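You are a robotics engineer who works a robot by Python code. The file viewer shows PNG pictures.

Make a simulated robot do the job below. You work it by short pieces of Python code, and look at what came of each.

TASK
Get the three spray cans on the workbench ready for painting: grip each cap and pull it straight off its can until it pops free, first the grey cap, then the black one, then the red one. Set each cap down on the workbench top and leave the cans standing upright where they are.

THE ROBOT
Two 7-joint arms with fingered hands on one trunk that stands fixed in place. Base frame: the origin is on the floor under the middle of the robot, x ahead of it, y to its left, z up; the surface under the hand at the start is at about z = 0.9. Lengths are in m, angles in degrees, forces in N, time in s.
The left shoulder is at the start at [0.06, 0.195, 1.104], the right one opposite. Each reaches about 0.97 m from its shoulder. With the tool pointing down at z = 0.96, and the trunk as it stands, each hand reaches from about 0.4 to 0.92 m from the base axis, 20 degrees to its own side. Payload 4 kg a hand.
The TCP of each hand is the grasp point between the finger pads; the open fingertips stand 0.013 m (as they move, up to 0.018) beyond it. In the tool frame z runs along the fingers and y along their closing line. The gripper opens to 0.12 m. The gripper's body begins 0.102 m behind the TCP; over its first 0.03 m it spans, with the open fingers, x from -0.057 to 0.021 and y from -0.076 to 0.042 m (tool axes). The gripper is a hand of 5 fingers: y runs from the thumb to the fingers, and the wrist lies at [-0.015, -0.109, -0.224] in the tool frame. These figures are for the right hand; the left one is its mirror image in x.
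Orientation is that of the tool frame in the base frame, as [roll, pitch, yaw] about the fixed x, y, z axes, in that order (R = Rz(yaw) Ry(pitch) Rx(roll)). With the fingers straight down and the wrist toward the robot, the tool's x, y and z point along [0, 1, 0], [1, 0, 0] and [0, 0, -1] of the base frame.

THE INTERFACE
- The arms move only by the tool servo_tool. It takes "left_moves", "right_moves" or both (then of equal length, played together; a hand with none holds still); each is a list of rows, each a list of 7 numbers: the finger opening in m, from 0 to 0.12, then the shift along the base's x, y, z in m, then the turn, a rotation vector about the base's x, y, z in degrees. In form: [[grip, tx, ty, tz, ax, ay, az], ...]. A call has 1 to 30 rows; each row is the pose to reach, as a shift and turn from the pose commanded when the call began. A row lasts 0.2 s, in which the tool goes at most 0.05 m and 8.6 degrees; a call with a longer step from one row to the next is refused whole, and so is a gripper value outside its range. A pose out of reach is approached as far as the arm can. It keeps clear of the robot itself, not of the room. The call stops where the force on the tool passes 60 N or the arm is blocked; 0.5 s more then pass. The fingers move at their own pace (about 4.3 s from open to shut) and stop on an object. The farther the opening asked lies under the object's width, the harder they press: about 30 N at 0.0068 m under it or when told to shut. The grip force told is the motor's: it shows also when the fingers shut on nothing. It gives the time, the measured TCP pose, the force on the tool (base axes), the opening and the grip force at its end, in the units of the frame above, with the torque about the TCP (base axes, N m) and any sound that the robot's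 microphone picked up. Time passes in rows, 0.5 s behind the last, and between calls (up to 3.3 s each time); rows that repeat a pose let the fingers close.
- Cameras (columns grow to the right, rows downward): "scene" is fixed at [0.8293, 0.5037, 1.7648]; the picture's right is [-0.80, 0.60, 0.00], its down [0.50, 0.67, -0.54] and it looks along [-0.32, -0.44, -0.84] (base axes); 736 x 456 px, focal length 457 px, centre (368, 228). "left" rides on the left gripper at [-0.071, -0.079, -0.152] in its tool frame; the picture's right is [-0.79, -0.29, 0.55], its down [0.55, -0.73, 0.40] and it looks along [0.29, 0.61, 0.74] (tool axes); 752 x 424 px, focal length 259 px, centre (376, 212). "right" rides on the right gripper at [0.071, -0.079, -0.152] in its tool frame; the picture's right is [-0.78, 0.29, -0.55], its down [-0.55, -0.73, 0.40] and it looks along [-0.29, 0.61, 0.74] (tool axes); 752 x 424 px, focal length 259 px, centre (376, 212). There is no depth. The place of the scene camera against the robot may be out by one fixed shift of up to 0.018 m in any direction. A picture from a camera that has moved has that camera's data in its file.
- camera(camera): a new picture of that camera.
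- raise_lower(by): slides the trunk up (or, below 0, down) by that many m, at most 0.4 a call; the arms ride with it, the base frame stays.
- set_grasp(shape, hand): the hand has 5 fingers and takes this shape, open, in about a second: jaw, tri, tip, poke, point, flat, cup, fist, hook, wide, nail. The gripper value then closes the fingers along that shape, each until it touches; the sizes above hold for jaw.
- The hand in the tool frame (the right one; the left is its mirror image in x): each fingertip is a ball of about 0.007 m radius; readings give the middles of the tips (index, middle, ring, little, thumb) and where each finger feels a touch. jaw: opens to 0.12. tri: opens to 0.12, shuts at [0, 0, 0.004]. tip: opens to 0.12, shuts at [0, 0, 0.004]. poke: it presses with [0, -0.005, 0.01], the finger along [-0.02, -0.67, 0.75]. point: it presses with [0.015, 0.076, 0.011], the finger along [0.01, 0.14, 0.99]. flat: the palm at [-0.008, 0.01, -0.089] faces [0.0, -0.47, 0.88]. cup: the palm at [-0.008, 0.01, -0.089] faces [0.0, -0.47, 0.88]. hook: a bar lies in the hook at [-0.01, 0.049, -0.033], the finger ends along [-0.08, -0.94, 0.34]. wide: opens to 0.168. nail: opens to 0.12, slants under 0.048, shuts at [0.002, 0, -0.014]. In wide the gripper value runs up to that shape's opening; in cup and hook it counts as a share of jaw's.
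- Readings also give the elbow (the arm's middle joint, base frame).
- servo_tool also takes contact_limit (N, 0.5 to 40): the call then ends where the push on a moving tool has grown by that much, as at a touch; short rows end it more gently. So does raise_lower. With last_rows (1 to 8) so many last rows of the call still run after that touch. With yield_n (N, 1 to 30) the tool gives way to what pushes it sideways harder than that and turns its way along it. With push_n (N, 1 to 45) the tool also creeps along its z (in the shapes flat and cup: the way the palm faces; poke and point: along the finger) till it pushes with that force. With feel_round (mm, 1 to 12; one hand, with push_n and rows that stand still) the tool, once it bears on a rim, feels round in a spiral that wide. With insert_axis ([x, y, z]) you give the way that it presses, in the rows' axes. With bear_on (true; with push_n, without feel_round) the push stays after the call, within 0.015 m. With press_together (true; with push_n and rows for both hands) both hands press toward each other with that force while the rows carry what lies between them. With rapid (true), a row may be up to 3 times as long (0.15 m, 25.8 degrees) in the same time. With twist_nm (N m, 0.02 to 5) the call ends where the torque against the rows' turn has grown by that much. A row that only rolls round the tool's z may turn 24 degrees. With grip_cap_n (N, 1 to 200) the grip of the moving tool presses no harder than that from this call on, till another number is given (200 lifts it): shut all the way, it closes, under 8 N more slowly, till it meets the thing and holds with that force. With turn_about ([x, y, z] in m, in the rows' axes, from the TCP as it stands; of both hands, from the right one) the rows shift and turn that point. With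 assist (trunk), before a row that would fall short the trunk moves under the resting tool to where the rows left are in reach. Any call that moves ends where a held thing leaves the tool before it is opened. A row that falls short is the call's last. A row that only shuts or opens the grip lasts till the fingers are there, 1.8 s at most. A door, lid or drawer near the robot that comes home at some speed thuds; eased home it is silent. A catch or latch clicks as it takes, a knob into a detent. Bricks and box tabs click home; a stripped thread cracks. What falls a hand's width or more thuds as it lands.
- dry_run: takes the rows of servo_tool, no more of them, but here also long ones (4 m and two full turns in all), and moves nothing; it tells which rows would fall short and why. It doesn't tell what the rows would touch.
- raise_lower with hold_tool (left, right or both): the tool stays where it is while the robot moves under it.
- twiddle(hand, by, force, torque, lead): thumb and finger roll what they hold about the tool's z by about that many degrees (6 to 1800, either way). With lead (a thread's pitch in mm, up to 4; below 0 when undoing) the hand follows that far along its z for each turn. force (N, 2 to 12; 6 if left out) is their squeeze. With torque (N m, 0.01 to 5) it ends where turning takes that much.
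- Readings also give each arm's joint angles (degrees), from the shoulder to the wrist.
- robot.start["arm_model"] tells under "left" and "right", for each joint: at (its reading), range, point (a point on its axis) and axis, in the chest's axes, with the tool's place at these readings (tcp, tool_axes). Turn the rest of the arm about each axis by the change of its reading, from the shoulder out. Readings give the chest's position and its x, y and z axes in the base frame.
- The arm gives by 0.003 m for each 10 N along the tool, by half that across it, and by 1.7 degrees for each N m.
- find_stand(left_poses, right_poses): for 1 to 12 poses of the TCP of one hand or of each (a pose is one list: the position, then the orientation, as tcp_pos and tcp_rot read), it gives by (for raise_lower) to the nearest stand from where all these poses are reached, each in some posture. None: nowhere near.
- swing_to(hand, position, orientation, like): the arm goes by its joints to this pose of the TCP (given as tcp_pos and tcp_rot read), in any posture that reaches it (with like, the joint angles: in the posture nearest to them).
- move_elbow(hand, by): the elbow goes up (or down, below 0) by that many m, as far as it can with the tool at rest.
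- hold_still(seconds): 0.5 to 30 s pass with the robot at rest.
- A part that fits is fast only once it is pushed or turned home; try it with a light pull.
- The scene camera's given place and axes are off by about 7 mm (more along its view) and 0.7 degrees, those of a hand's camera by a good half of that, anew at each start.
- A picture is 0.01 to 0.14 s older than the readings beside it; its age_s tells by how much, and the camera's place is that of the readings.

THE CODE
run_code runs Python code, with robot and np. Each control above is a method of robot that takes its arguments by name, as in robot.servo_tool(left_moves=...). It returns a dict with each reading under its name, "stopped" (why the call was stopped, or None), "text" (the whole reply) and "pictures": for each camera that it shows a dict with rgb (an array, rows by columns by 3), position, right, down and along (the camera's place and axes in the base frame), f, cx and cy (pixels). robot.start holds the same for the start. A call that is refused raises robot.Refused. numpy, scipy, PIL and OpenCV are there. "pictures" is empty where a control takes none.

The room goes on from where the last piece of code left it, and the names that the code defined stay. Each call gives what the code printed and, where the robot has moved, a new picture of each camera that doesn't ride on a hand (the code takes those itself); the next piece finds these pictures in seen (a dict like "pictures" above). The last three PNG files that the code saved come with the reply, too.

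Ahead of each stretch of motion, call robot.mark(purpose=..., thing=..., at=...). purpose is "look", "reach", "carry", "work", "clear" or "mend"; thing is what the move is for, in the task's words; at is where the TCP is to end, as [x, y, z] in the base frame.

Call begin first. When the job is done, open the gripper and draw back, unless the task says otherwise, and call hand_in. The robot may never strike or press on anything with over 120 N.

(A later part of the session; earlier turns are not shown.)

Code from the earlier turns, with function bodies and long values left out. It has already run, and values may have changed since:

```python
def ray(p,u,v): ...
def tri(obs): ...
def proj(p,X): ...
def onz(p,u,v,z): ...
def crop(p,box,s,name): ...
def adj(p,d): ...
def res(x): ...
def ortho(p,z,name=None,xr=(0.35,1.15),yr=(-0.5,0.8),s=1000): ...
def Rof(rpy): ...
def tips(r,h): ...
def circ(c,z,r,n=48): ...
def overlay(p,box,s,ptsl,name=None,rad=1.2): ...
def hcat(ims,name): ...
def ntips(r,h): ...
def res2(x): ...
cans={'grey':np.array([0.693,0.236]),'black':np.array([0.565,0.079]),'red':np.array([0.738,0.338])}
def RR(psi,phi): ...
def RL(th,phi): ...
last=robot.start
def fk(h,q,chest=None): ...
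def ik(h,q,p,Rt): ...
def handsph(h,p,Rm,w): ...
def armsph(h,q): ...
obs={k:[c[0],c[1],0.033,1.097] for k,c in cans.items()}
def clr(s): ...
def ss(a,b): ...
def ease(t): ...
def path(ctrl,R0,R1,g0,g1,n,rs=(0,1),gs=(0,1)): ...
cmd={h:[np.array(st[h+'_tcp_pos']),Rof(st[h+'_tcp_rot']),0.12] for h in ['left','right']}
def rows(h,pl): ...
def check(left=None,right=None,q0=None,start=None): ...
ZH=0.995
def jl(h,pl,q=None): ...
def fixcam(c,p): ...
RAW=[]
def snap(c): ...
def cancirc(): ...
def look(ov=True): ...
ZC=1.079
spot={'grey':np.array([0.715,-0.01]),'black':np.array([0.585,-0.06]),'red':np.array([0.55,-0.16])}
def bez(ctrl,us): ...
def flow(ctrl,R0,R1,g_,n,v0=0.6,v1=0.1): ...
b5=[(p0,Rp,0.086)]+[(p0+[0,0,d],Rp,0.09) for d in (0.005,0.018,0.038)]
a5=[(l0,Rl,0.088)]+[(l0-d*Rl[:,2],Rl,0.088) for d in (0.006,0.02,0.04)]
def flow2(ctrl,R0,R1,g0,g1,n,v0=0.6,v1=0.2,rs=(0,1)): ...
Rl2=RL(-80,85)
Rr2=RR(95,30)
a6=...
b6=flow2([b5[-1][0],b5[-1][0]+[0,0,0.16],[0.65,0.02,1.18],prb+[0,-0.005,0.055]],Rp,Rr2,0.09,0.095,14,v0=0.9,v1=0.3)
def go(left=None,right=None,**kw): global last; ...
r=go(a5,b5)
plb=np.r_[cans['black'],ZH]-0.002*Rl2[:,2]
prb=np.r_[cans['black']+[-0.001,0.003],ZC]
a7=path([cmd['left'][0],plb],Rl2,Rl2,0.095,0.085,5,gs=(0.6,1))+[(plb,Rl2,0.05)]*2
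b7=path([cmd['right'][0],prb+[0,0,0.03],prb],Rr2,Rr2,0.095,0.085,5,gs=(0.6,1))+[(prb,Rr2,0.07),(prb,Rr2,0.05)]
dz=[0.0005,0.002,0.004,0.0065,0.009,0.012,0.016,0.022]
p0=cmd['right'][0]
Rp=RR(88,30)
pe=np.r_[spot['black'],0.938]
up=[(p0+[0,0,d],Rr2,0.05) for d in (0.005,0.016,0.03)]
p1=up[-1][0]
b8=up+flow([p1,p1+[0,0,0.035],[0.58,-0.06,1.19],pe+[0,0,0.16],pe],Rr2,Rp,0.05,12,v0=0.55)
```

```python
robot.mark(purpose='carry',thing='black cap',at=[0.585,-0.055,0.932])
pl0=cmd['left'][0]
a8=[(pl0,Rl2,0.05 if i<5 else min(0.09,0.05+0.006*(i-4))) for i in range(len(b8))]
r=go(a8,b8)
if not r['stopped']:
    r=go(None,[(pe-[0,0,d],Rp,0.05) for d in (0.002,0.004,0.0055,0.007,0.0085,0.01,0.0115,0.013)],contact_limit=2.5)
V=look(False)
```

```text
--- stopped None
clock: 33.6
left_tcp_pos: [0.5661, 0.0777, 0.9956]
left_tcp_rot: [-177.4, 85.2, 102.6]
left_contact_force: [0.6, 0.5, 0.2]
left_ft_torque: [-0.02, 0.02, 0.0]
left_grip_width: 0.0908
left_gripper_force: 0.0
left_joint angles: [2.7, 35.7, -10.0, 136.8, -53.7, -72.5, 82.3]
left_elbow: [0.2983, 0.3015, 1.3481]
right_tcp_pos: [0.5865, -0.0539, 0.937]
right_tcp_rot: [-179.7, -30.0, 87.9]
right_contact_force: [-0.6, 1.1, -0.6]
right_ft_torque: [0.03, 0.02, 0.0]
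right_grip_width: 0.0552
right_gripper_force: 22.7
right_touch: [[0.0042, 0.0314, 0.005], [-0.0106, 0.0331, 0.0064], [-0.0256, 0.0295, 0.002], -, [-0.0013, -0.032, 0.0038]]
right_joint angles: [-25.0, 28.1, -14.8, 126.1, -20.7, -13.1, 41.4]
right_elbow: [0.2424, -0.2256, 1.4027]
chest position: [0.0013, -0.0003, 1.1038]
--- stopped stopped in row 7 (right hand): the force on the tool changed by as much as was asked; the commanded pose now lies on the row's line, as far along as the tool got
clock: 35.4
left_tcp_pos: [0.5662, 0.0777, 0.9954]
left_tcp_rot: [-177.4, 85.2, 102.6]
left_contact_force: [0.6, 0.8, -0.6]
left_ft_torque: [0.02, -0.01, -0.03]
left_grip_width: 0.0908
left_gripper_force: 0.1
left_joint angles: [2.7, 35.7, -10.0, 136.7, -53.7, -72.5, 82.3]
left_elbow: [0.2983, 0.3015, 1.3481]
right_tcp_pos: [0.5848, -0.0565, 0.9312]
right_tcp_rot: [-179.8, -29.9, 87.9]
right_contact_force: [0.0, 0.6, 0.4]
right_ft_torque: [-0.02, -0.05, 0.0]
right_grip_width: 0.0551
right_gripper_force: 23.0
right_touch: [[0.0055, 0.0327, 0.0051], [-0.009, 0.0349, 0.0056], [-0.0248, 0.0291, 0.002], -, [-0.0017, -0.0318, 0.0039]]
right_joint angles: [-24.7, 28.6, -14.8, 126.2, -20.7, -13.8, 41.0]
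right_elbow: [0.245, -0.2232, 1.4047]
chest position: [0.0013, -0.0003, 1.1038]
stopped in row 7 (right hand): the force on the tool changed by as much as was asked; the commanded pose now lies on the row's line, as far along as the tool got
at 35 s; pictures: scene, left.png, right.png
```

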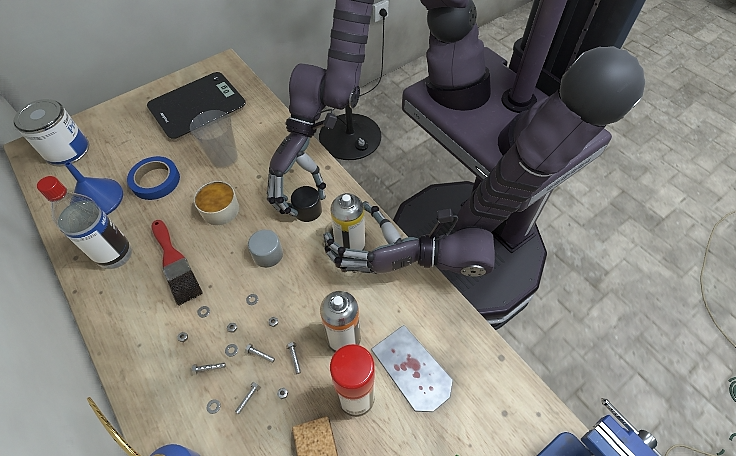

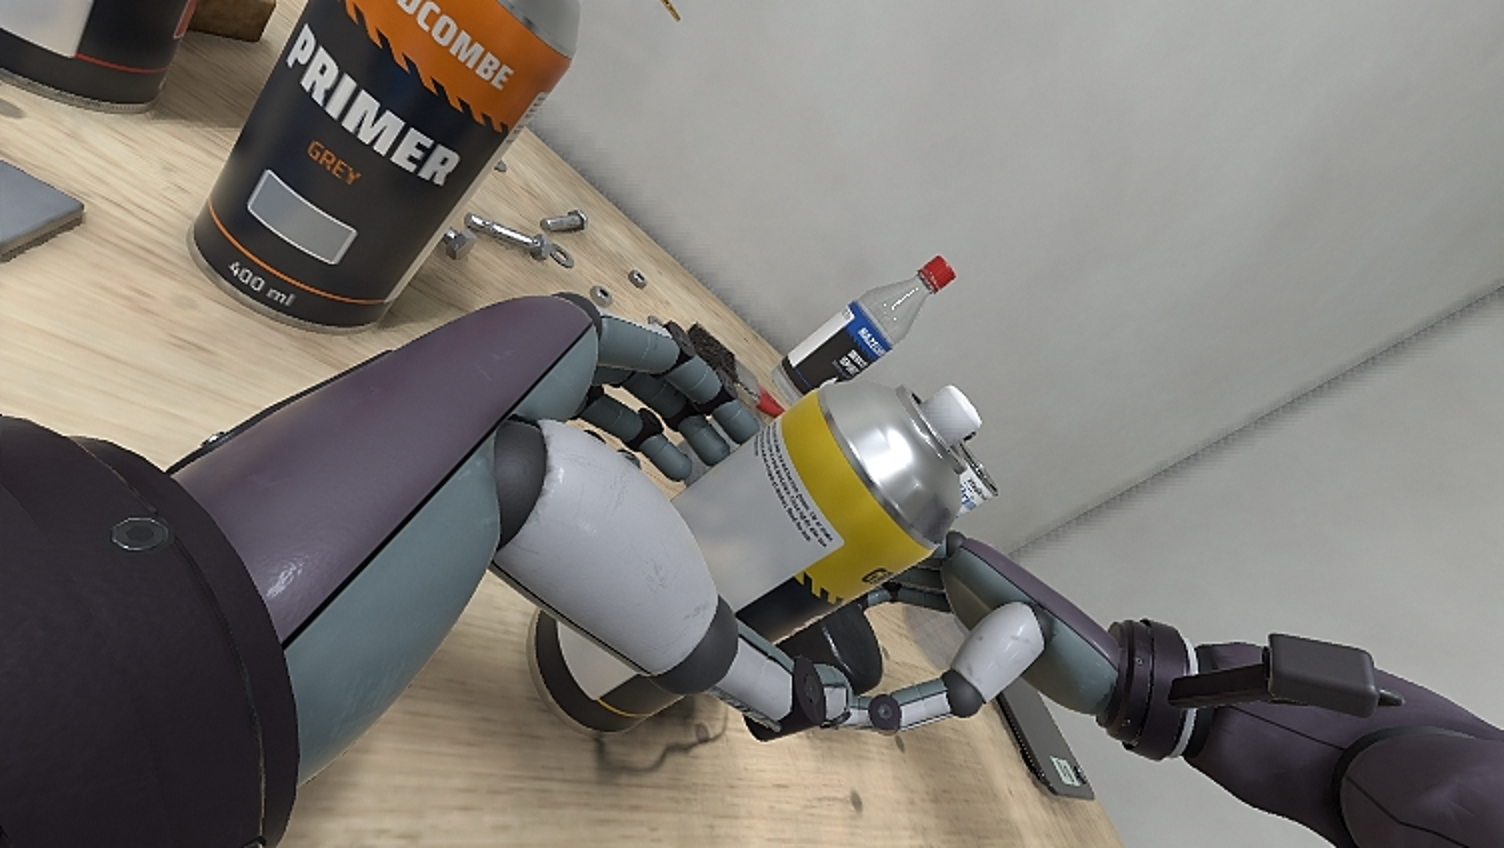

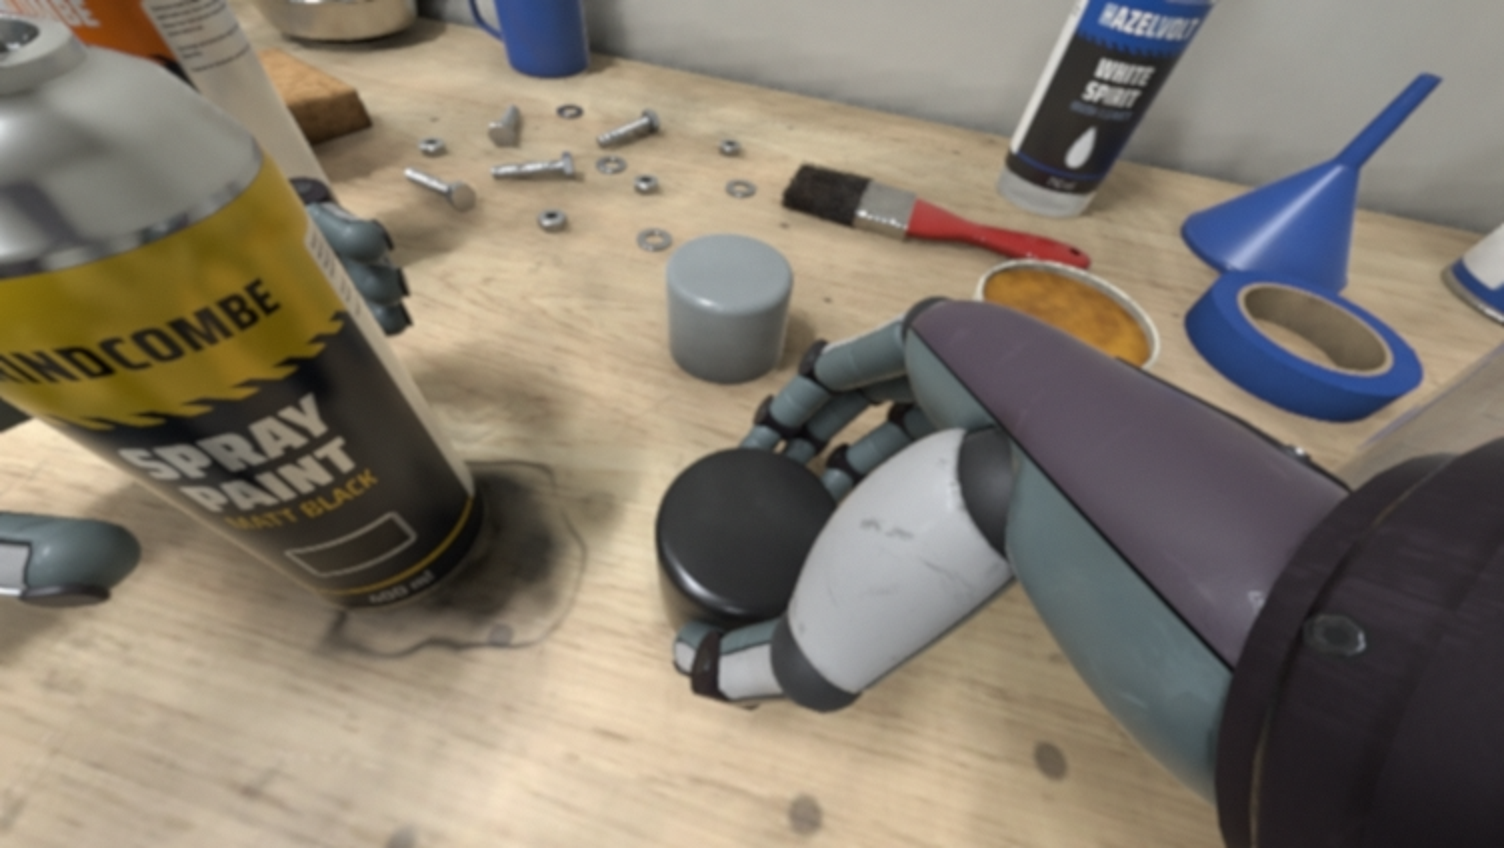

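```python
cmd['right']=[np.array([0.585,-0.055,0.9305]),Rp,0.05]
obs['blackcap']=[0.585,-0.058,0.032,0.952]
p0=cmd['right'][0];l0=cmd['left'][0]
b9=[(p0,Rp,0.086)]+[(p0+[0,0,d],Rp,0.09) for d in (0.005,0.018,0.04)]
a9=[(l0,Rl2,0.09)]+[(l0-d*Rl2[:,2],Rl2,0.09) for d in (0.006,0.02,0.04)]
Rl3=RL(-42,85);Rr3=RR(82,40)
plr=np.r_[cans['red'],ZH]-0.002*Rl3[:,2];prr=np.r_[cans['red']+[-0.0003,0.003],ZC+0.001]
a10=flow2([a9[-1][0],[0.535,0.25,1.005],[0.60,0.42,1.005],plr-0.05*Rl3[:,2]],Rl2,Rl3,0.09,0.093,18,v0=0.9,v1=0.4,rs=(0.25,1))
b10=flow2([b9[-1][0],b9[-1][0]+[0,-0.02,0.27],[0.69,0.16,1.20],prr+[-0.002,-0.015,0.052]],Rp,Rr3,0.09,0.093,18,v0=0.9,v1=0.2)
q=check(a9+a10,b9+b10)
a11=path([a10[-1][0],plr],Rl3,Rl3,0.093,0.085,5,gs=(0.6,1));b11=path([b10[-1][0],prr+[0,0,0.03],prr],Rr3,Rr3,0.093,0.085,5,gs=(0.6,1))
q=check(a11,b11,q,{'left':a10[-1],'right':b10[-1]})
for ka,kb in zip(a9+a10+a11,b9+b10+b11):
    ca=clr(handsph('left',*ka));cb=clr(handsph('right',*kb));ca.pop('bench');cb.pop('bench')
    ma=min(ca,key=ca.get);mb=min(cb,key=cb.get)
    print(ka[0].round(3),ma,'%.3f'%ca[ma],'|',kb[0].round(3),mb,'%.3f'%cb[mb])
jl('right',b9+b10+b11+[(prr+[0,0,0.06],Rr3,0.05)])
print(robot.dry_run(left_moves=rows('left',a9+a10+a11+a11[-1:]),right_moves=rows('right',b9+b10+b11+[(prr+[0,0,0.06],Rr3,0.05)]))['text'])
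```

```text
left step 0.023 4.2 err 0.0001 q [ 14.  39. -16. 114. -34. -66.  91.] elbow [0.3  0.35 1.32] {'grey': (0.032, 7), 'black': (0.009, 0), 'red': (0.028, 21), 'bottle': (0.028, 21), 'greynoz': (0.049, 7), 'blacknoz': (0.027, 0), 'bench': (0.038, 0)}
right step 0.039 1.0 err 0.0000 q [-43.  65.  -3.  47. -32.  31.  79.] elbow [ 0.31 -0.02  1.29] {'red': (0.024, 21), 'cup': (0.057, 1), 'greycap': (0.04, 1), 'blackcap': (0.008, 0), 'bench': (0.006, 0)}
arm-arm 0.112
left step 0.015 0.0 err 0.0000 q [ 11.  42. -14. 109. -29. -62.  89.] elbow [0.32 0.33 1.31] {'grey': (0.023, 4), 'red': (0.008, 4), 'bottle': (0.029, 0), 'greynoz': (0.04, 4), 'bench': (0.04, 4)}
right step 0.016 0.0 err 0.0002 q [-44.  69.  -6.  49. -33.  26.  83.] elbow [ 0.31 -0.    1.27] {'grey': (0.047, 4), 'red': (0.008, 4), 'greynoz': (0.039, 4)}
arm-arm 0.055
[0.566 0.08  0.993] black 0.009 | [ 0.585 -0.055  0.93 ] blackcap 0.008
[0.565 0.086 0.994] black 0.009 | [ 0.585 -0.055  0.936] blackcap 0.010
[0.562 0.1   0.995] black 0.012 | [ 0.585 -0.055  0.948] blackcap 0.010
[0.559 0.119 0.997] black 0.021 | [ 0.585 -0.055  0.97 ] blackcap 0.013
[0.556 0.137 0.998] black 0.033 | [ 0.585 -0.056  1.   ] blackcap 0.033
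[0.554 0.157 0.999] grey 0.038 | [ 0.587 -0.055  1.033] blackcap 0.062
[0.554 0.177 1.   ] grey 0.033 | [ 0.591 -0.049  1.067] black 0.085
[0.555 0.199 1.001] grey 0.032 | [ 0.597 -0.037  1.101] black 0.079
[0.557 0.221 1.001] grey 0.035 | [ 0.607 -0.018  1.132] black 0.080
[0.561 0.244 1.002] grey 0.039 | [0.619 0.01  1.156] blacknoz 0.077
[0.566 0.267 1.003] grey 0.041 | [0.634 0.043 1.172] blacknoz 0.081
[0.573 0.289 1.003] grey 0.049 | [0.649 0.079 1.18 ] blacknoz 0.089
[0.581 0.31  1.003] red 0.061 | [0.663 0.114 1.182] blacknoz 0.100
[0.592 0.329 1.003] red 0.054 | [0.676 0.149 1.18 ] greynoz 0.115
[0.604 0.347 1.003] red 0.047 | [0.689 0.182 1.176] greynoz 0.097
[0.618 0.362 1.003] red 0.043 | [0.7   0.213 1.169] greynoz 0.083
[0.634 0.373 1.002] red 0.041 | [0.709 0.241 1.162] greynoz 0.073
[0.651 0.379 1.002] red 0.040 | [0.718 0.266 1.154] red 0.063
[0.666 0.381 1.001] red 0.038 | [0.724 0.288 1.147] red 0.047
[0.68  0.379 1.001] bottle 0.034 | [0.73  0.305 1.14 ] red 0.035
[0.691 0.376 1.   ] bottle 0.030 | [0.733 0.318 1.135] red 0.027
[0.7   0.373 1.   ] bottle 0.028 | [0.736 0.326 1.132] red 0.024
[0.703 0.369 0.999] red 0.025 | [0.736 0.329 1.127] red 0.020
[0.713 0.361 0.998] red 0.019 | [0.737 0.335 1.115] red 0.013
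[0.723 0.351 0.997] red 0.014 | [0.737 0.339 1.099] red 0.012
[0.733 0.343 0.996] red 0.010 | [0.738 0.341 1.086] red 0.009
[0.737 0.339 0.995] red 0.008 | [0.738 0.341 1.08 ] red 0.008
[ 0.585 -0.055  0.93 ] [-24.  29. -15. 126. -21. -14.  41.] 0.000 wrist [ 0.47 -0.18  1.12] elb [ 0.25 -0.22  1.4 ]
[ 0.585 -0.055  0.936] [-25.  29. -15. 126. -21. -14.  41.] 0.000 wrist [ 0.47 -0.18  1.12] elb [ 0.25 -0.23  1.4 ]
[ 0.585 -0.055  0.948] [-25.  27. -14. 126. -21. -12.  42.] 0.000 wrist [ 0.47 -0.18  1.13] elb [ 0.24 -0.23  1.41]
[ 0.585 -0.055  0.97 ] [-26.  24. -14. 126. -22.  -8.  42.] 0.000 wrist [ 0.47 -0.18  1.16] elb [ 0.22 -0.24  1.42]
[ 0.585 -0.056  1.   ] [-25.  20. -12. 125. -23.  -4.  44.] 0.000 wrist [ 0.47 -0.18  1.19] elb [ 0.2  -0.25  1.42]
[ 0.587 -0.055  1.033] [-24.  17.  -9. 123. -23.   2.  45.] 0.000 wrist [ 0.47 -0.18  1.22] elb [ 0.19 -0.26  1.43]
[ 0.591 -0.049  1.067] [-24.  14.  -6. 120. -23.   7.  46.] 0.000 wrist [ 0.48 -0.17  1.25] elb [ 0.17 -0.27  1.43]
[ 0.597 -0.037  1.101] [-25.  13.  -5. 117. -23.  12.  47.] 0.000 wrist [ 0.48 -0.16  1.28] elb [ 0.17 -0.27  1.43]
[ 0.607 -0.018  1.132] [-27.  14.  -4. 112. -23.  16.  50.] 0.000 wrist [ 0.49 -0.14  1.31] elb [ 0.17 -0.26  1.44]
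[0.619 0.01  1.156] [-30.  16.  -4. 107. -24.  20.  54.] 0.000 wrist [ 0.5  -0.12  1.34] elb [ 0.18 -0.25  1.43]
[0.634 0.043 1.172] [-33.  20.  -5. 102. -26.  22.  58.] 0.000 wrist [ 0.52 -0.08  1.35] elb [ 0.19 -0.23  1.43]
[0.649 0.079 1.18 ] [-36.  24.  -5.  96. -27.  23.  62.] 0.000 wrist [ 0.53 -0.05  1.36] elb [ 0.21 -0.21  1.43]
[0.663 0.114 1.182] [-38.  29.  -6.  91. -28.  23.  66.] 0.000 wrist [ 0.54 -0.02  1.36] elb [ 0.22 -0.18  1.42]
[0.676 0.149 1.18 ] [-40.  34.  -6.  86. -29.  24.  69.] 0.000 wrist [0.55 0.02 1.35] elb [ 0.24 -0.15  1.41]
[0.689 0.182 1.176] [-41.  39.  -6.  80. -29.  24.  71.] 0.000 wrist [0.57 0.05 1.35] elb [ 0.25 -0.13  1.4 ]
[0.7   0.213 1.169] [-42.  44.  -6.  75. -29.  25.  74.] 0.000 wrist [0.57 0.08 1.34] elb [ 0.26 -0.11  1.38]
[0.709 0.241 1.162] [-43.  48.  -6.  70. -30.  26.  76.] 0.000 wrist [0.58 0.11 1.33] elb [ 0.27 -0.08  1.36]
[0.718 0.266 1.154] [-43.  53.  -6.  64. -30.  27.  77.] 0.000 wrist [0.59 0.13 1.32] elb [ 0.28 -0.07  1.35]
[0.724 0.288 1.147] [-43.  57.  -5.  59. -31.  28.  78.] 0.000 wrist [0.6  0.15 1.31] elb [ 0.29 -0.05  1.33]
[0.73  0.305 1.14 ] [-44.  60.  -4.  54. -31.  29.  79.] 0.000 wrist [0.6  0.17 1.3 ] elb [ 0.3  -0.04  1.31]
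[0.733 0.318 1.135] [-43.  63.  -4.  50. -32.  30.  79.] 0.000 wrist [0.6  0.18 1.3 ] elb [ 0.3  -0.03  1.3 ]
[0.736 0.326 1.132] [-43.  65.  -3.  47. -32.  31.  79.] 0.000 wrist [0.61 0.19 1.29] elb [ 0.31 -0.02  1.29]
[0.736 0.329 1.127] [-43.  66.  -3.  47. -32.  31.  80.] 0.000 wrist [0.61 0.19 1.29] elb [ 0.31 -0.02  1.29]
[0.737 0.335 1.115] [-44.  67.  -3.  46. -32.  30.  80.] 0.000 wrist [0.61 0.2  1.28] elb [ 0.31 -0.01  1.28]
[0.737 0.339 1.099] [-44.  69.  -4.  47. -33.  29.  82.] 0.000 wrist [0.61 0.2  1.26] elb [ 0.31 -0.01  1.27]
[0.738 0.341 1.086] [-44.  69.  -6.  48. -33.  27.  83.] 0.000 wrist [0.61 0.2  1.25] elb [ 0.31 -0.    1.27]
[0.738 0.341 1.08 ] [-44.  69.  -6.  49. -33.  26.  83.] 0.000 wrist [0.61 0.2  1.24] elb [ 0.31 -0.    1.27]
[0.738 0.341 1.14 ] [-43.  69.   1.  39. -34.  36.  78.] 0.000 wrist [0.61 0.2  1.3 ] elb [ 0.31 -0.01  1.27]
every row is in reach
left fingertips at the last pose, as now bent (base frame): [[0.775, 0.372, 1.002], [0.774, 0.373, 0.985], [0.769, 0.378, 0.969], [0.759, 0.391, 0.955], [0.703, 0.295, 0.996]]
right fingertips at the last pose, as now bent (base frame): [[0.775, 0.343, 1.142], [0.775, 0.33, 1.131], [0.768, 0.315, 1.124], [0.764, 0.294, 1.125], [0.703, 0.347, 1.138]]
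at 35 s; pictures: scene
```

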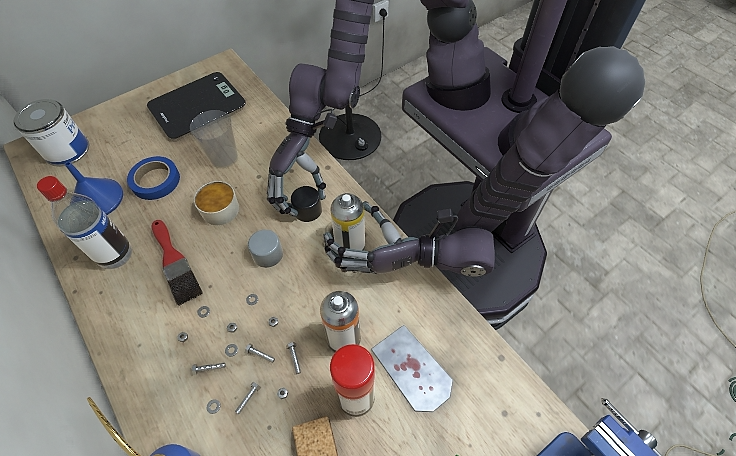

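```python
nk,e=tri([(fixcam(*RAW[0]),841/2,160/2),(fixcam(*RAW[1]),283/2,268/2)]);print('bottle neck',nk,e)
obs['bottle']=[nk[0],nk[1],0.052,1.17]
cb=min(clr(handsph('left',*k))['bottle'] for k in a10+a11);print(cb)
if cb>0.02:
    robot.mark(purpose='clear',thing='black cap',at=[float(v) for v in b9[-1][0]])
    r=go(a9,b9)
    if not r['stopped']:
        robot.mark(purpose='reach',thing='red cap and its spray can',at=[float(v) for v in prr])
        go(a10,b10)
    V=look()
```

```text
bottle neck [0.76515812 0.51578308 1.11955862] [0.002, 0.002]
0.016966427001388257
at 35 s; pictures: none, as the robot has not moved
```

```python
Rl3=RL(-33,85);plr=np.r_[cans['red'],ZH]-0.002*Rl3[:,2]
a10=flow2([a9[-1][0],[0.535,0.25,1.005],[0.59,0.39,1.005],plr-0.05*Rl3[:,2]],Rl2,Rl3,0.09,0.092,18,v0=0.9,v1=0.4,rs=(0.2,1))
q=check(a9+a10,b9+b10)
a11=path([a10[-1][0],plr],Rl3,Rl3,0.092,0.085,5,gs=(0.6,1))
q=check(a11,b11,q,{'left':a10[-1],'right':b10[-1]})
cb=min(min(clr(handsph('left',*k))[n] for n in ('bottle','grey','red')) for k in a10);print(cb)
t=robot.dry_run(left_moves=rows('left',a9+a10+a11),right_moves=rows('right',b9+b10+b11))['text']
if cb>0.022 and t.startswith('every'):
    robot.mark(purpose='clear',thing='black cap',at=[float(v) for v in b9[-1][0]])
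    r=go(a9,b9)
    if not r['stopped']:
        robot.mark(purpose='reach',thing='red cap and its spray can',at=[float(v) for v in prr])
        go(a10,b10)
    V=look()
```

```text
left step 0.022 4.9 err 0.0001 q [ 10.  37. -14. 118. -18. -66.  83.] elbow [0.3  0.33 1.33] {'grey': (0.033, 7), 'black': (0.009, 0), 'red': (0.028, 21), 'bottle': (0.031, 21), 'greynoz': (0.05, 7), 'blacknoz': (0.027, 0), 'bench': (0.038, 0)}
right step 0.039 1.0 err 0.0000 q [-43.  65.  -3.  47. -32.  31.  79.] elbow [ 0.31 -0.02  1.29] {'red': (0.024, 21), 'cup': (0.057, 1), 'greycap': (0.04, 1), 'blackcap': (0.008, 0), 'bench': (0.006, 0)}
arm-arm 0.113
left step 0.015 0.0 err 0.0000 q [  7.  42. -12. 112. -13. -62.  81.] elbow [0.32 0.31 1.32] {'grey': (0.02, 3), 'red': (0.008, 4), 'bottle': (0.03, 1), 'greynoz': (0.037, 3), 'bench': (0.04, 4)}
right step 0.016 0.0 err 0.0002 q [-44.  69.  -6.  49. -33.  26.  83.] elbow [ 0.31 -0.    1.27] {'grey': (0.047, 4), 'red': (0.008, 4), 'greynoz': (0.039, 4)}
arm-arm 0.056
0.028079709773569307
--- stopped None
clock: 37.4
left_tcp_pos: [0.558, 0.1144, 0.9989]
left_tcp_rot: [-177.4, 85.2, 102.5]
left_contact_force: [0.9, -0.3, 0.7]
left_ft_torque: [0.02, 0.0, -0.02]
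left_grip_width: 0.0908
left_gripper_force: 0.0
left_joint angles: [6.5, 33.5, -12.8, 136.8, -60.5, -73.4, 84.9]
left_elbow: [0.2823, 0.3209, 1.3502]
right_tcp_pos: [0.5858, -0.0561, 0.9697]
right_tcp_rot: [180.0, -30.1, 88.0]
right_contact_force: [0.1, -0.6, 0.3]
right_ft_torque: [-0.01, 0.0, 0.01]
right_grip_width: 0.0907
right_gripper_force: 0.1
right_joint angles: [-25.0, 23.5, -13.4, 125.9, -21.4, -8.4, 42.0]
right_elbow: [0.2205, -0.2376, 1.415]
chest position: [0.0012, -0.0002, 1.1038]
--- stopped None
clock: 42.4
left_tcp_pos: [0.6931, 0.3662, 1.0001]
left_tcp_rot: [-176.8, 85.2, 150.1]
left_contact_force: [0.4, 0.3, 0.2]
left_ft_torque: [0.0, 0.01, 0.01]
left_grip_width: 0.0923
left_gripper_force: 0.0
left_joint angles: [9.8, 36.5, -14.5, 119.3, -18.2, -66.3, 83.0]
left_elbow: [0.294, 0.3279, 1.3311]
right_tcp_pos: [0.7361, 0.3253, 1.1356]
right_tcp_rot: [179.8, -39.7, 82.0]
right_contact_force: [-0.6, 1.6, -0.1]
right_ft_torque: [-0.03, 0.02, 0.0]
right_grip_width: 0.0924
right_gripper_force: 0.0
right_joint angles: [-44.0, 64.4, -4.0, 48.2, -31.2, 31.2, 79.1]
right_elbow: [0.3003, -0.0168, 1.2961]
chest position: [0.0028, 0.002, 1.1047]
at 42 s; pictures: scene, left.png, right.png
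```

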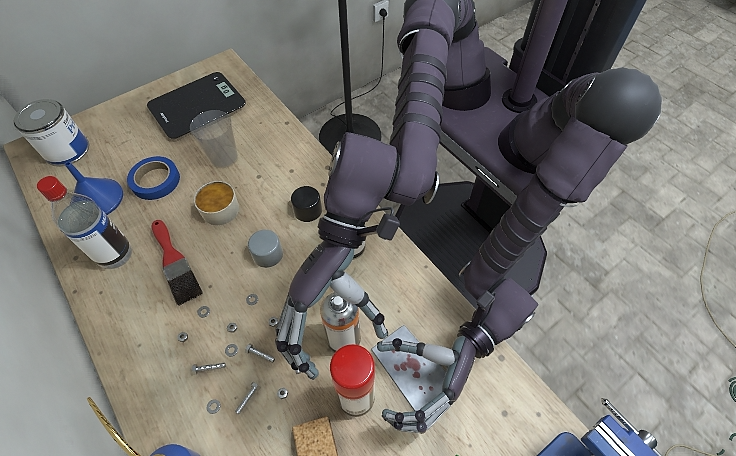

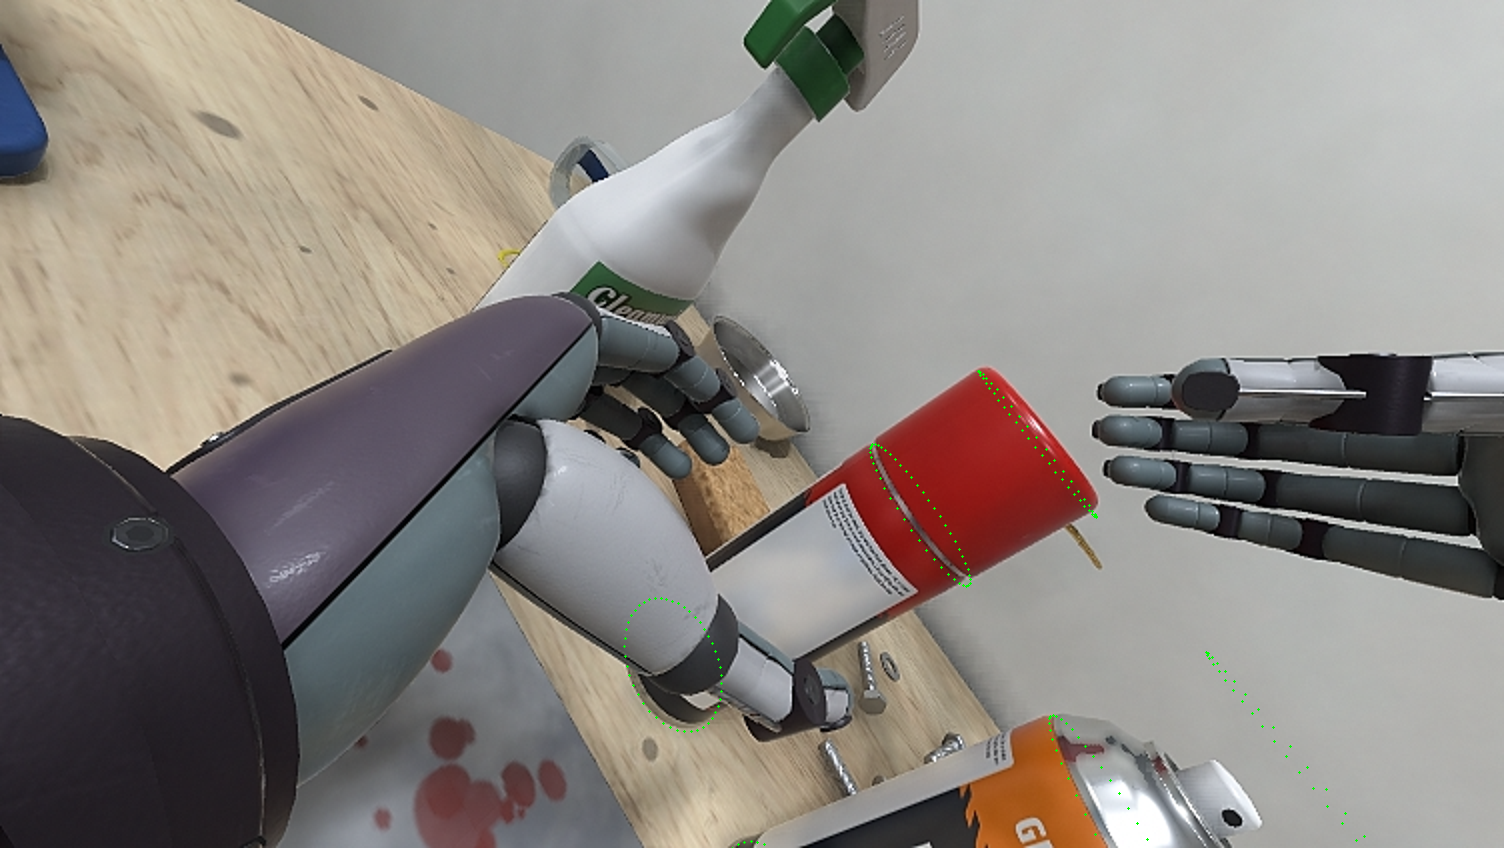

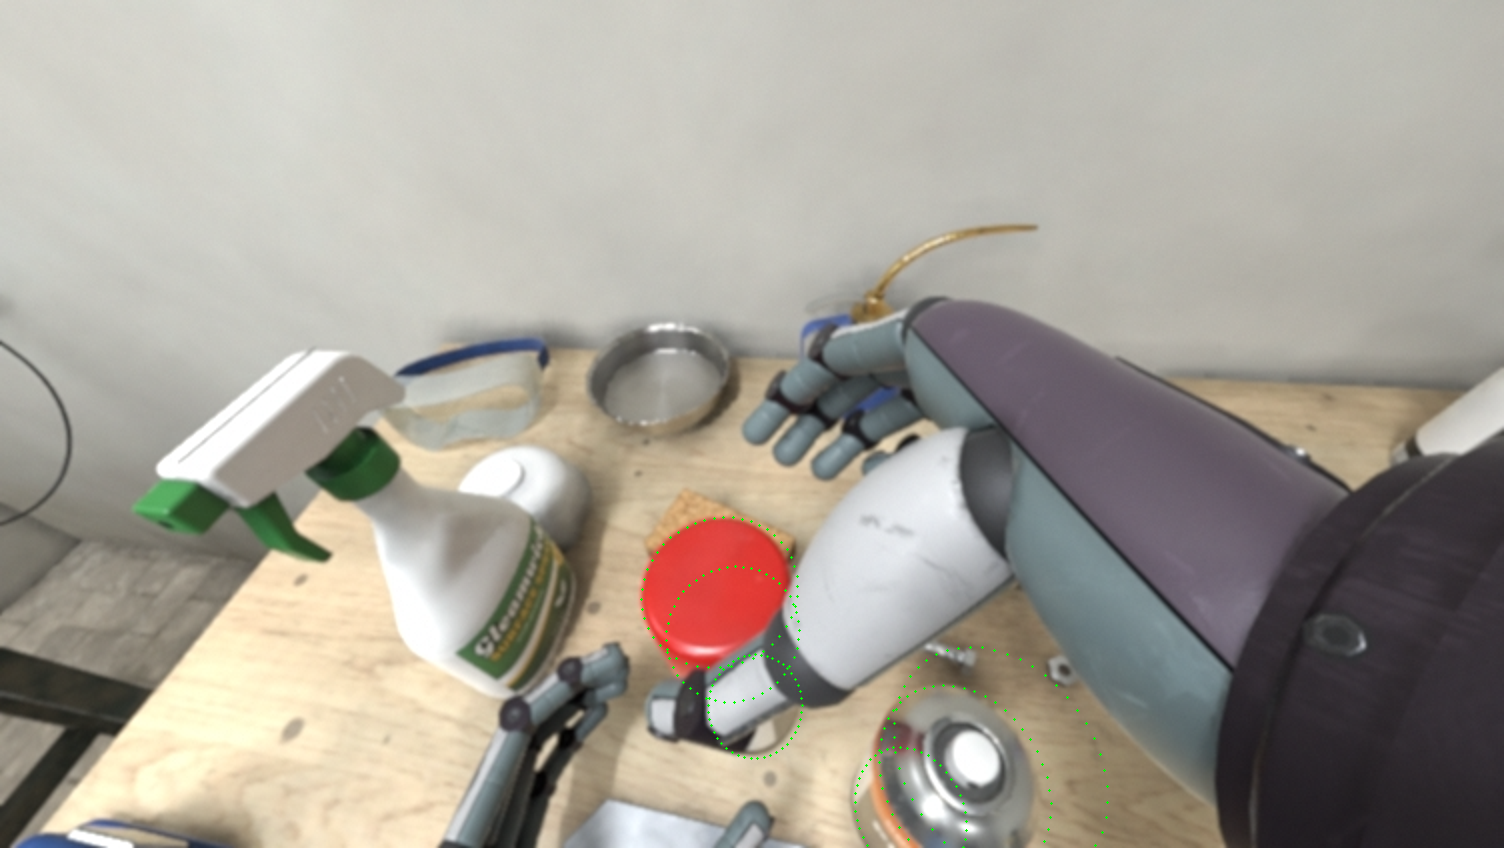

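```python
cans['red']=np.array([0.7383,0.3388])
plr=np.r_[cans['red'],ZH]-0.001*Rl3[:,2];prr=np.r_[cans['red']+[0,0.003],1.0795]
a11=path([cmd['left'][0],plr],Rl3,Rl3,0.092,0.085,5,gs=(0.6,1))+[(plr,Rl3,0.049)]*2
b11=path([cmd['right'][0],prr+[0,0,0.03],prr],Rr3,Rr3,0.093,0.085,5,gs=(0.6,1))+[(prr,Rr3,0.07),(prr,Rr3,0.049)]
go(a11,b11)
V=look()
```

```text
--- stopped None
clock: 46.1
left_tcp_pos: [0.7357, 0.3371, 0.9969]
left_tcp_rot: [179.9, 85.2, 146.7]
left_contact_force: [0.6, 0.7, 0.3]
left_mean force: [-0.25, 0.1, 0.47]
left_ft_torque: [0.12, -0.1, -0.09]
left_grip_width: 0.0568
left_gripper_force: 29.9
left_touch: [[-0.006, 0.0333, 0.0035], [0.011, 0.0332, 0.0034], [0.0275, 0.0336, 0.0011], -, [-0.0014, -0.0321, 0.0032]]
left_joint angles: [7.2, 40.7, -12.1, 112.7, -13.2, -62.9, 80.6]
left_elbow: [0.3153, 0.3184, 1.3193]
right_tcp_pos: [0.737, 0.3388, 1.0795]
right_tcp_rot: [179.9, -39.7, 82.1]
right_contact_force: [0.5, -0.9, 0.8]
right_mean force: [-0.16, 0.04, 0.32]
right_ft_torque: [-0.03, -0.03, 0.12]
right_grip_width: 0.0535
right_gripper_force: 24.9
right_touch: [[0.0053, 0.0299, 0.0039], [-0.011, 0.0308, 0.0057], [-0.0258, 0.0266, 0.0025], -, [0.0004, -0.0331, 0.0043]]
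right_joint angles: [-45.1, 68.2, -7.7, 50.6, -31.0, 25.0, 82.5]
right_elbow: [0.3043, -0.0018, 1.2741]
chest position: [0.0028, 0.0019, 1.1047]
at 46 s; pictures: scene, left.png, right.png
```

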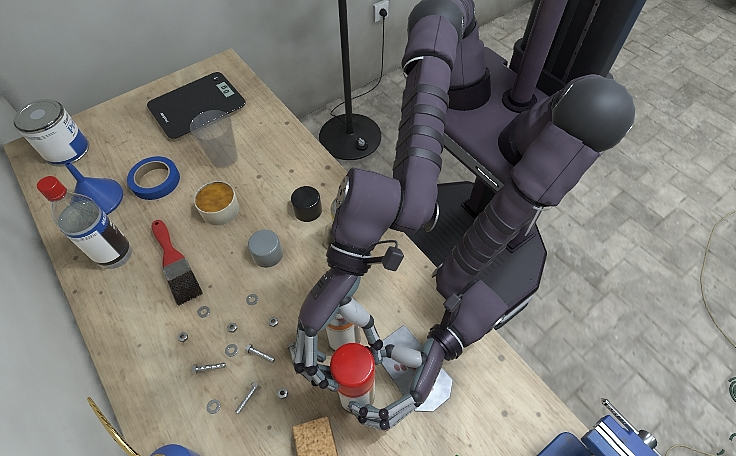

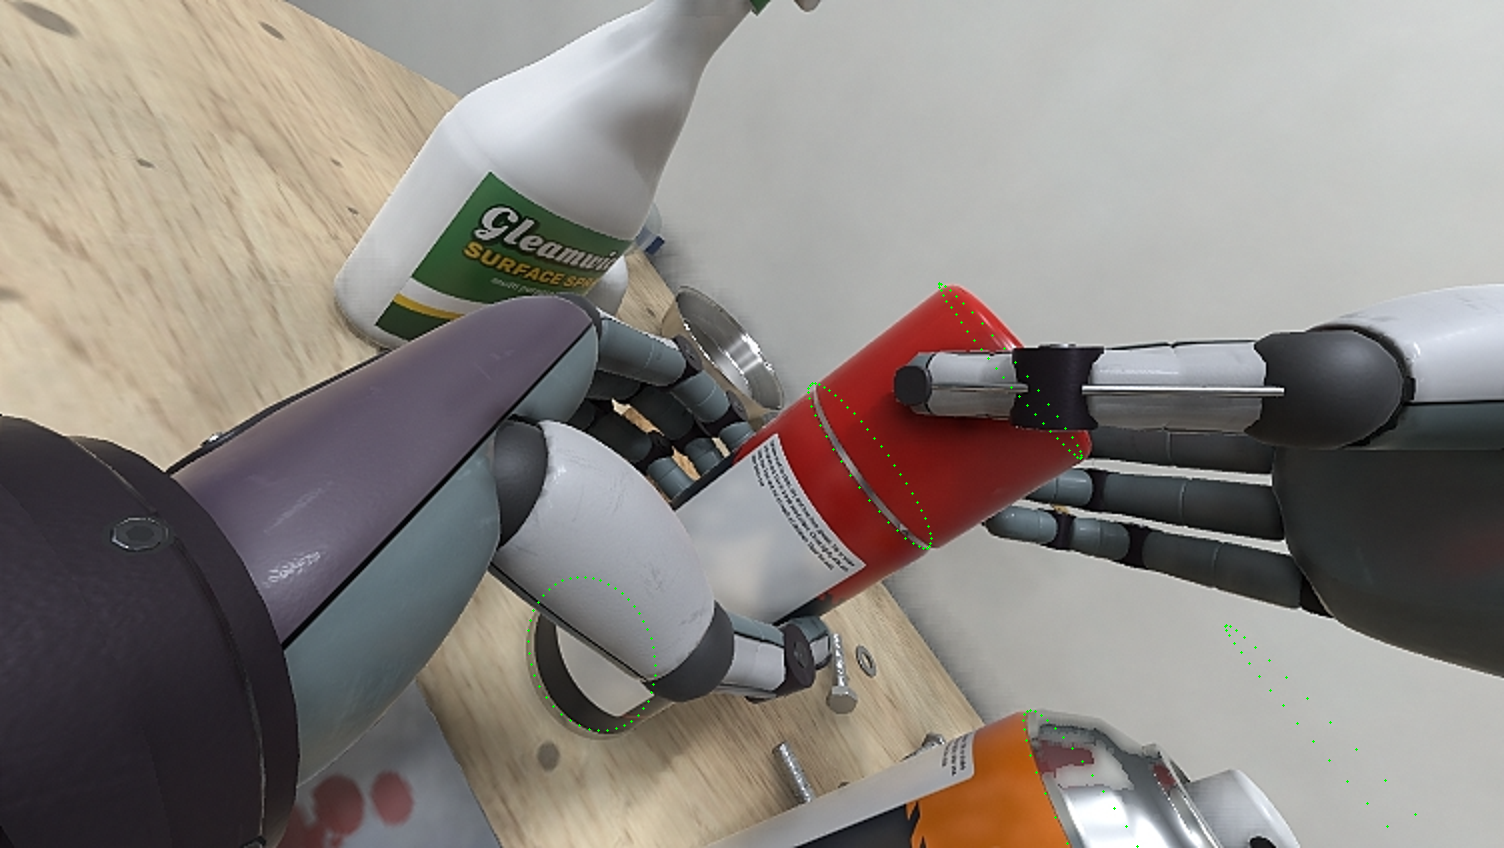

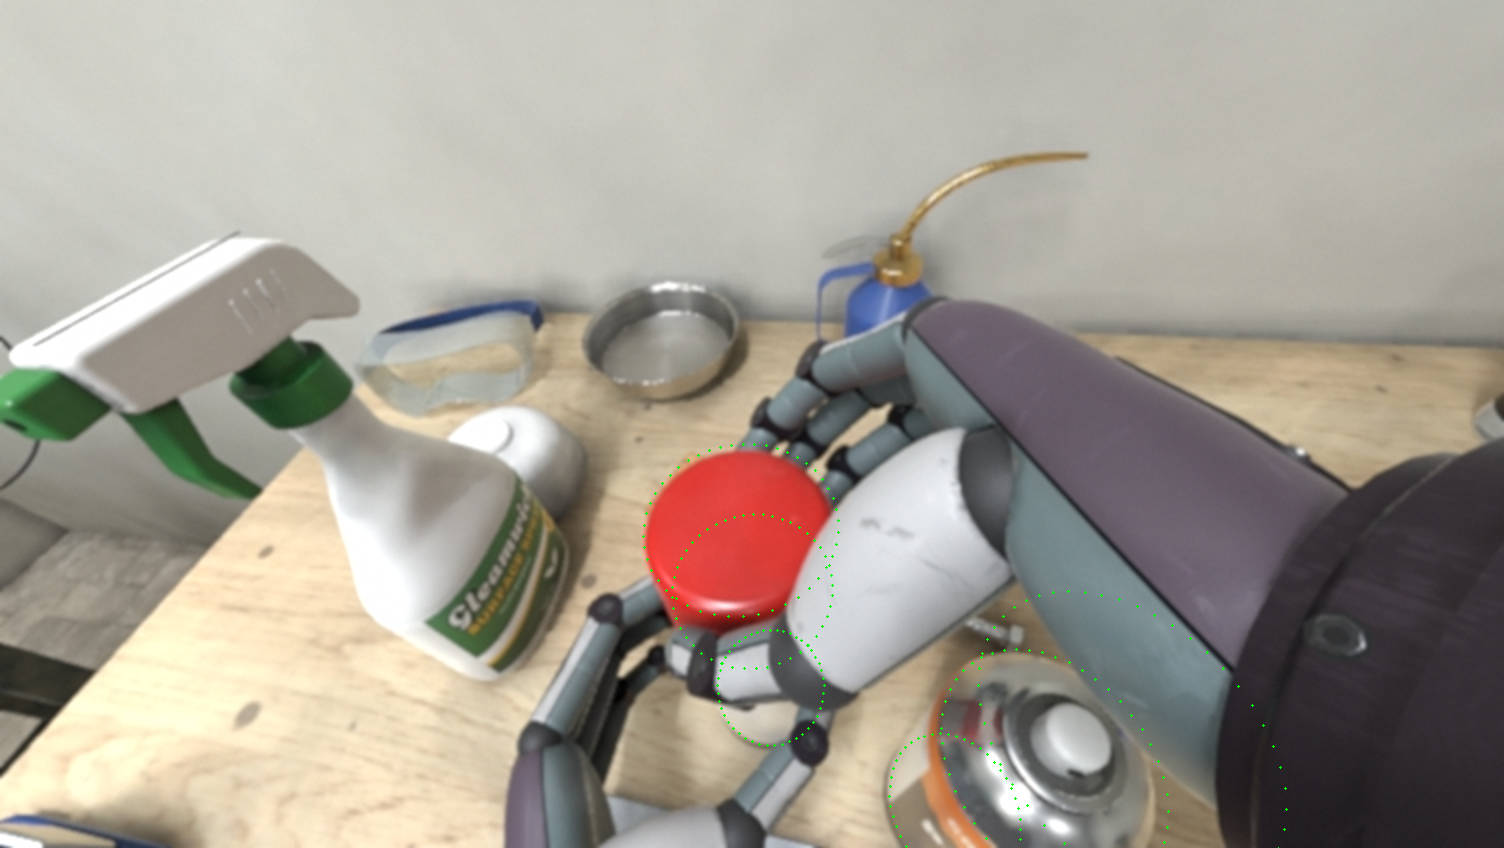

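```python
robot.mark(purpose='work',thing='red cap',at=[float(v) for v in prr+[0,0,0.022]])
go([(plr-[0,0,min(0.002,d/2)],Rl3,0.049) for d in dz],[(prr+[0,0,d],Rr3,0.0458) for d in dz])
V=look(False)
obs['red'][3]=1.062;obs['rednoz']=[*cans['red'],0.016,1.08]
p0=cmd['right'][0]
up=[(p0+[0,0,d],Rr3,0.0458) for d in (0.005,0.016,0.03)];p1=up[-1][0]
for sp,psi in [((0.555,-0.155),72),((0.725,0.10),100)]:
    Rp=RR(psi,40);pe=np.r_[sp,0.938]
    print(sp,{k:round(v,3) for k,v in clr(handsph('right',pe-[0,0,0.007],Rp,0.09)).items() if v<0.07})
Rp=RR(72,40);pe=np.array([0.555,-0.155,0.938])
b12=up+flow([p1,p1+[0,-0.01,0.06],[0.68,0.05,1.22],[0.56,-0.18,1.24],pe+[0,0,0.14],pe],Rr3,Rp,0.0458,20,v0=0.55)
check(None,b12)
for k in b12:
    c=clr(np.r_[handsph('right',k[0],k[1],0.066),[np.r_[k[0]-[0,0,0.008],0.041]]]);m=min(c,key=c.get);print(k[0].round(3),m,round(c[m],3))
print(robot.dry_run(right_moves=rows('right',b12))['text'])
```

```text
--- stopped None
clock: 48.2
left_tcp_pos: [0.7353, 0.337, 0.9967]
left_tcp_rot: [-179.2, 85.3, 147.7]
left_contact_force: [-0.4, -1.1, 2.6]
left_ft_torque: [0.03, -0.09, 0.02]
left_grip_width: 0.0565
left_gripper_force: 29.7
left_touch: [[-0.007, 0.0336, 0.0044], [0.0103, 0.0324, 0.0039], [0.0279, 0.0328, 0.0009], -, [-0.0011, -0.0321, 0.003]]
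left_joint angles: [7.3, 40.9, -12.0, 112.5, -13.1, -62.8, 80.7]
left_elbow: [0.3149, 0.3145, 1.3161]
right_tcp_pos: [0.7376, 0.3419, 1.1044]
right_tcp_rot: [179.9, -39.8, 82.0]
right_contact_force: [-0.6, -0.9, -1.0]
right_ft_torque: [0.02, 0.01, 0.02]
right_grip_width: 0.0525
right_gripper_force: 28.5
right_touch: [[0.0048, 0.0306, 0.0039], [-0.0113, 0.0326, 0.005], [-0.0262, 0.0266, 0.0009], -, [-0.0001, -0.0334, 0.0049]]
right_joint angles: [-44.5, 68.3, -5.3, 46.5, -31.2, 29.1, 80.6]
right_elbow: [0.309, -0.0039, 1.2754]
chest position: [0.0027, 0.0017, 1.1047]
heard: pop
(0.555, -0.155) {'beaker': np.float64(0.042), 'blackcap': np.float64(0.067), 'bench': np.float64(0.002)}
(0.725, 0.1) {'black': np.float64(0.046), 'greycap': np.float64(0.013), 'blacknoz': np.float64(0.055), 'bench': np.float64(0.002)}
right step 0.049 0.7 err 0.0002 q [ 48.  24.  49. 128.  31. -14. -20.] elbow [ 0.2  -0.4   1.36] {'red': (0.019, 0), 'beaker': (0.046, 18), 'rednoz': (0.019, 0), 'bench': (0.009, 22)}
arm-arm 0.085
[0.738 0.342 1.106] rednoz -0.023
[0.738 0.342 1.118] rednoz -0.012
[0.738 0.342 1.132] rednoz 0.002
[0.736 0.328 1.149] rednoz 0.02
[0.73  0.304 1.163] rednoz 0.036
[0.723 0.272 1.173] greynoz 0.05
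[0.713 0.237 1.182] greynoz 0.053
[0.701 0.197 1.189] greynoz 0.062
[0.688 0.155 1.194] greynoz 0.083
[0.674 0.111 1.196] blacknoz 0.104
[0.658 0.066 1.196] blacknoz 0.092
[0.641 0.02  1.193] blacknoz 0.09
[ 0.623 -0.024  1.184] blacknoz 0.098
[ 0.605 -0.066  1.169] black 0.113
[ 0.588 -0.102  1.146] black 0.127
[ 0.574 -0.129  1.114] beaker 0.092
[ 0.565 -0.145  1.078] beaker 0.061
[ 0.559 -0.152  1.042] beaker 0.047
[ 0.557 -0.155  1.01 ] blackcap 0.044
[ 0.555 -0.155  0.982] bench 0.032
[ 0.555 -0.155  0.96 ] bench 0.01
[ 0.555 -0.155  0.946] bench -0.004
[ 0.555 -0.155  0.938] bench -0.012
every row is in reach
right fingertips at the last pose, as now bent (base frame): [[0.59, -0.159, 0.94], [0.588, -0.172, 0.929], [0.578, -0.186, 0.922], [0.572, -0.206, 0.923], [0.521, -0.142, 0.936]]
at 48 s; pictures: scene, left.png, right.png
```

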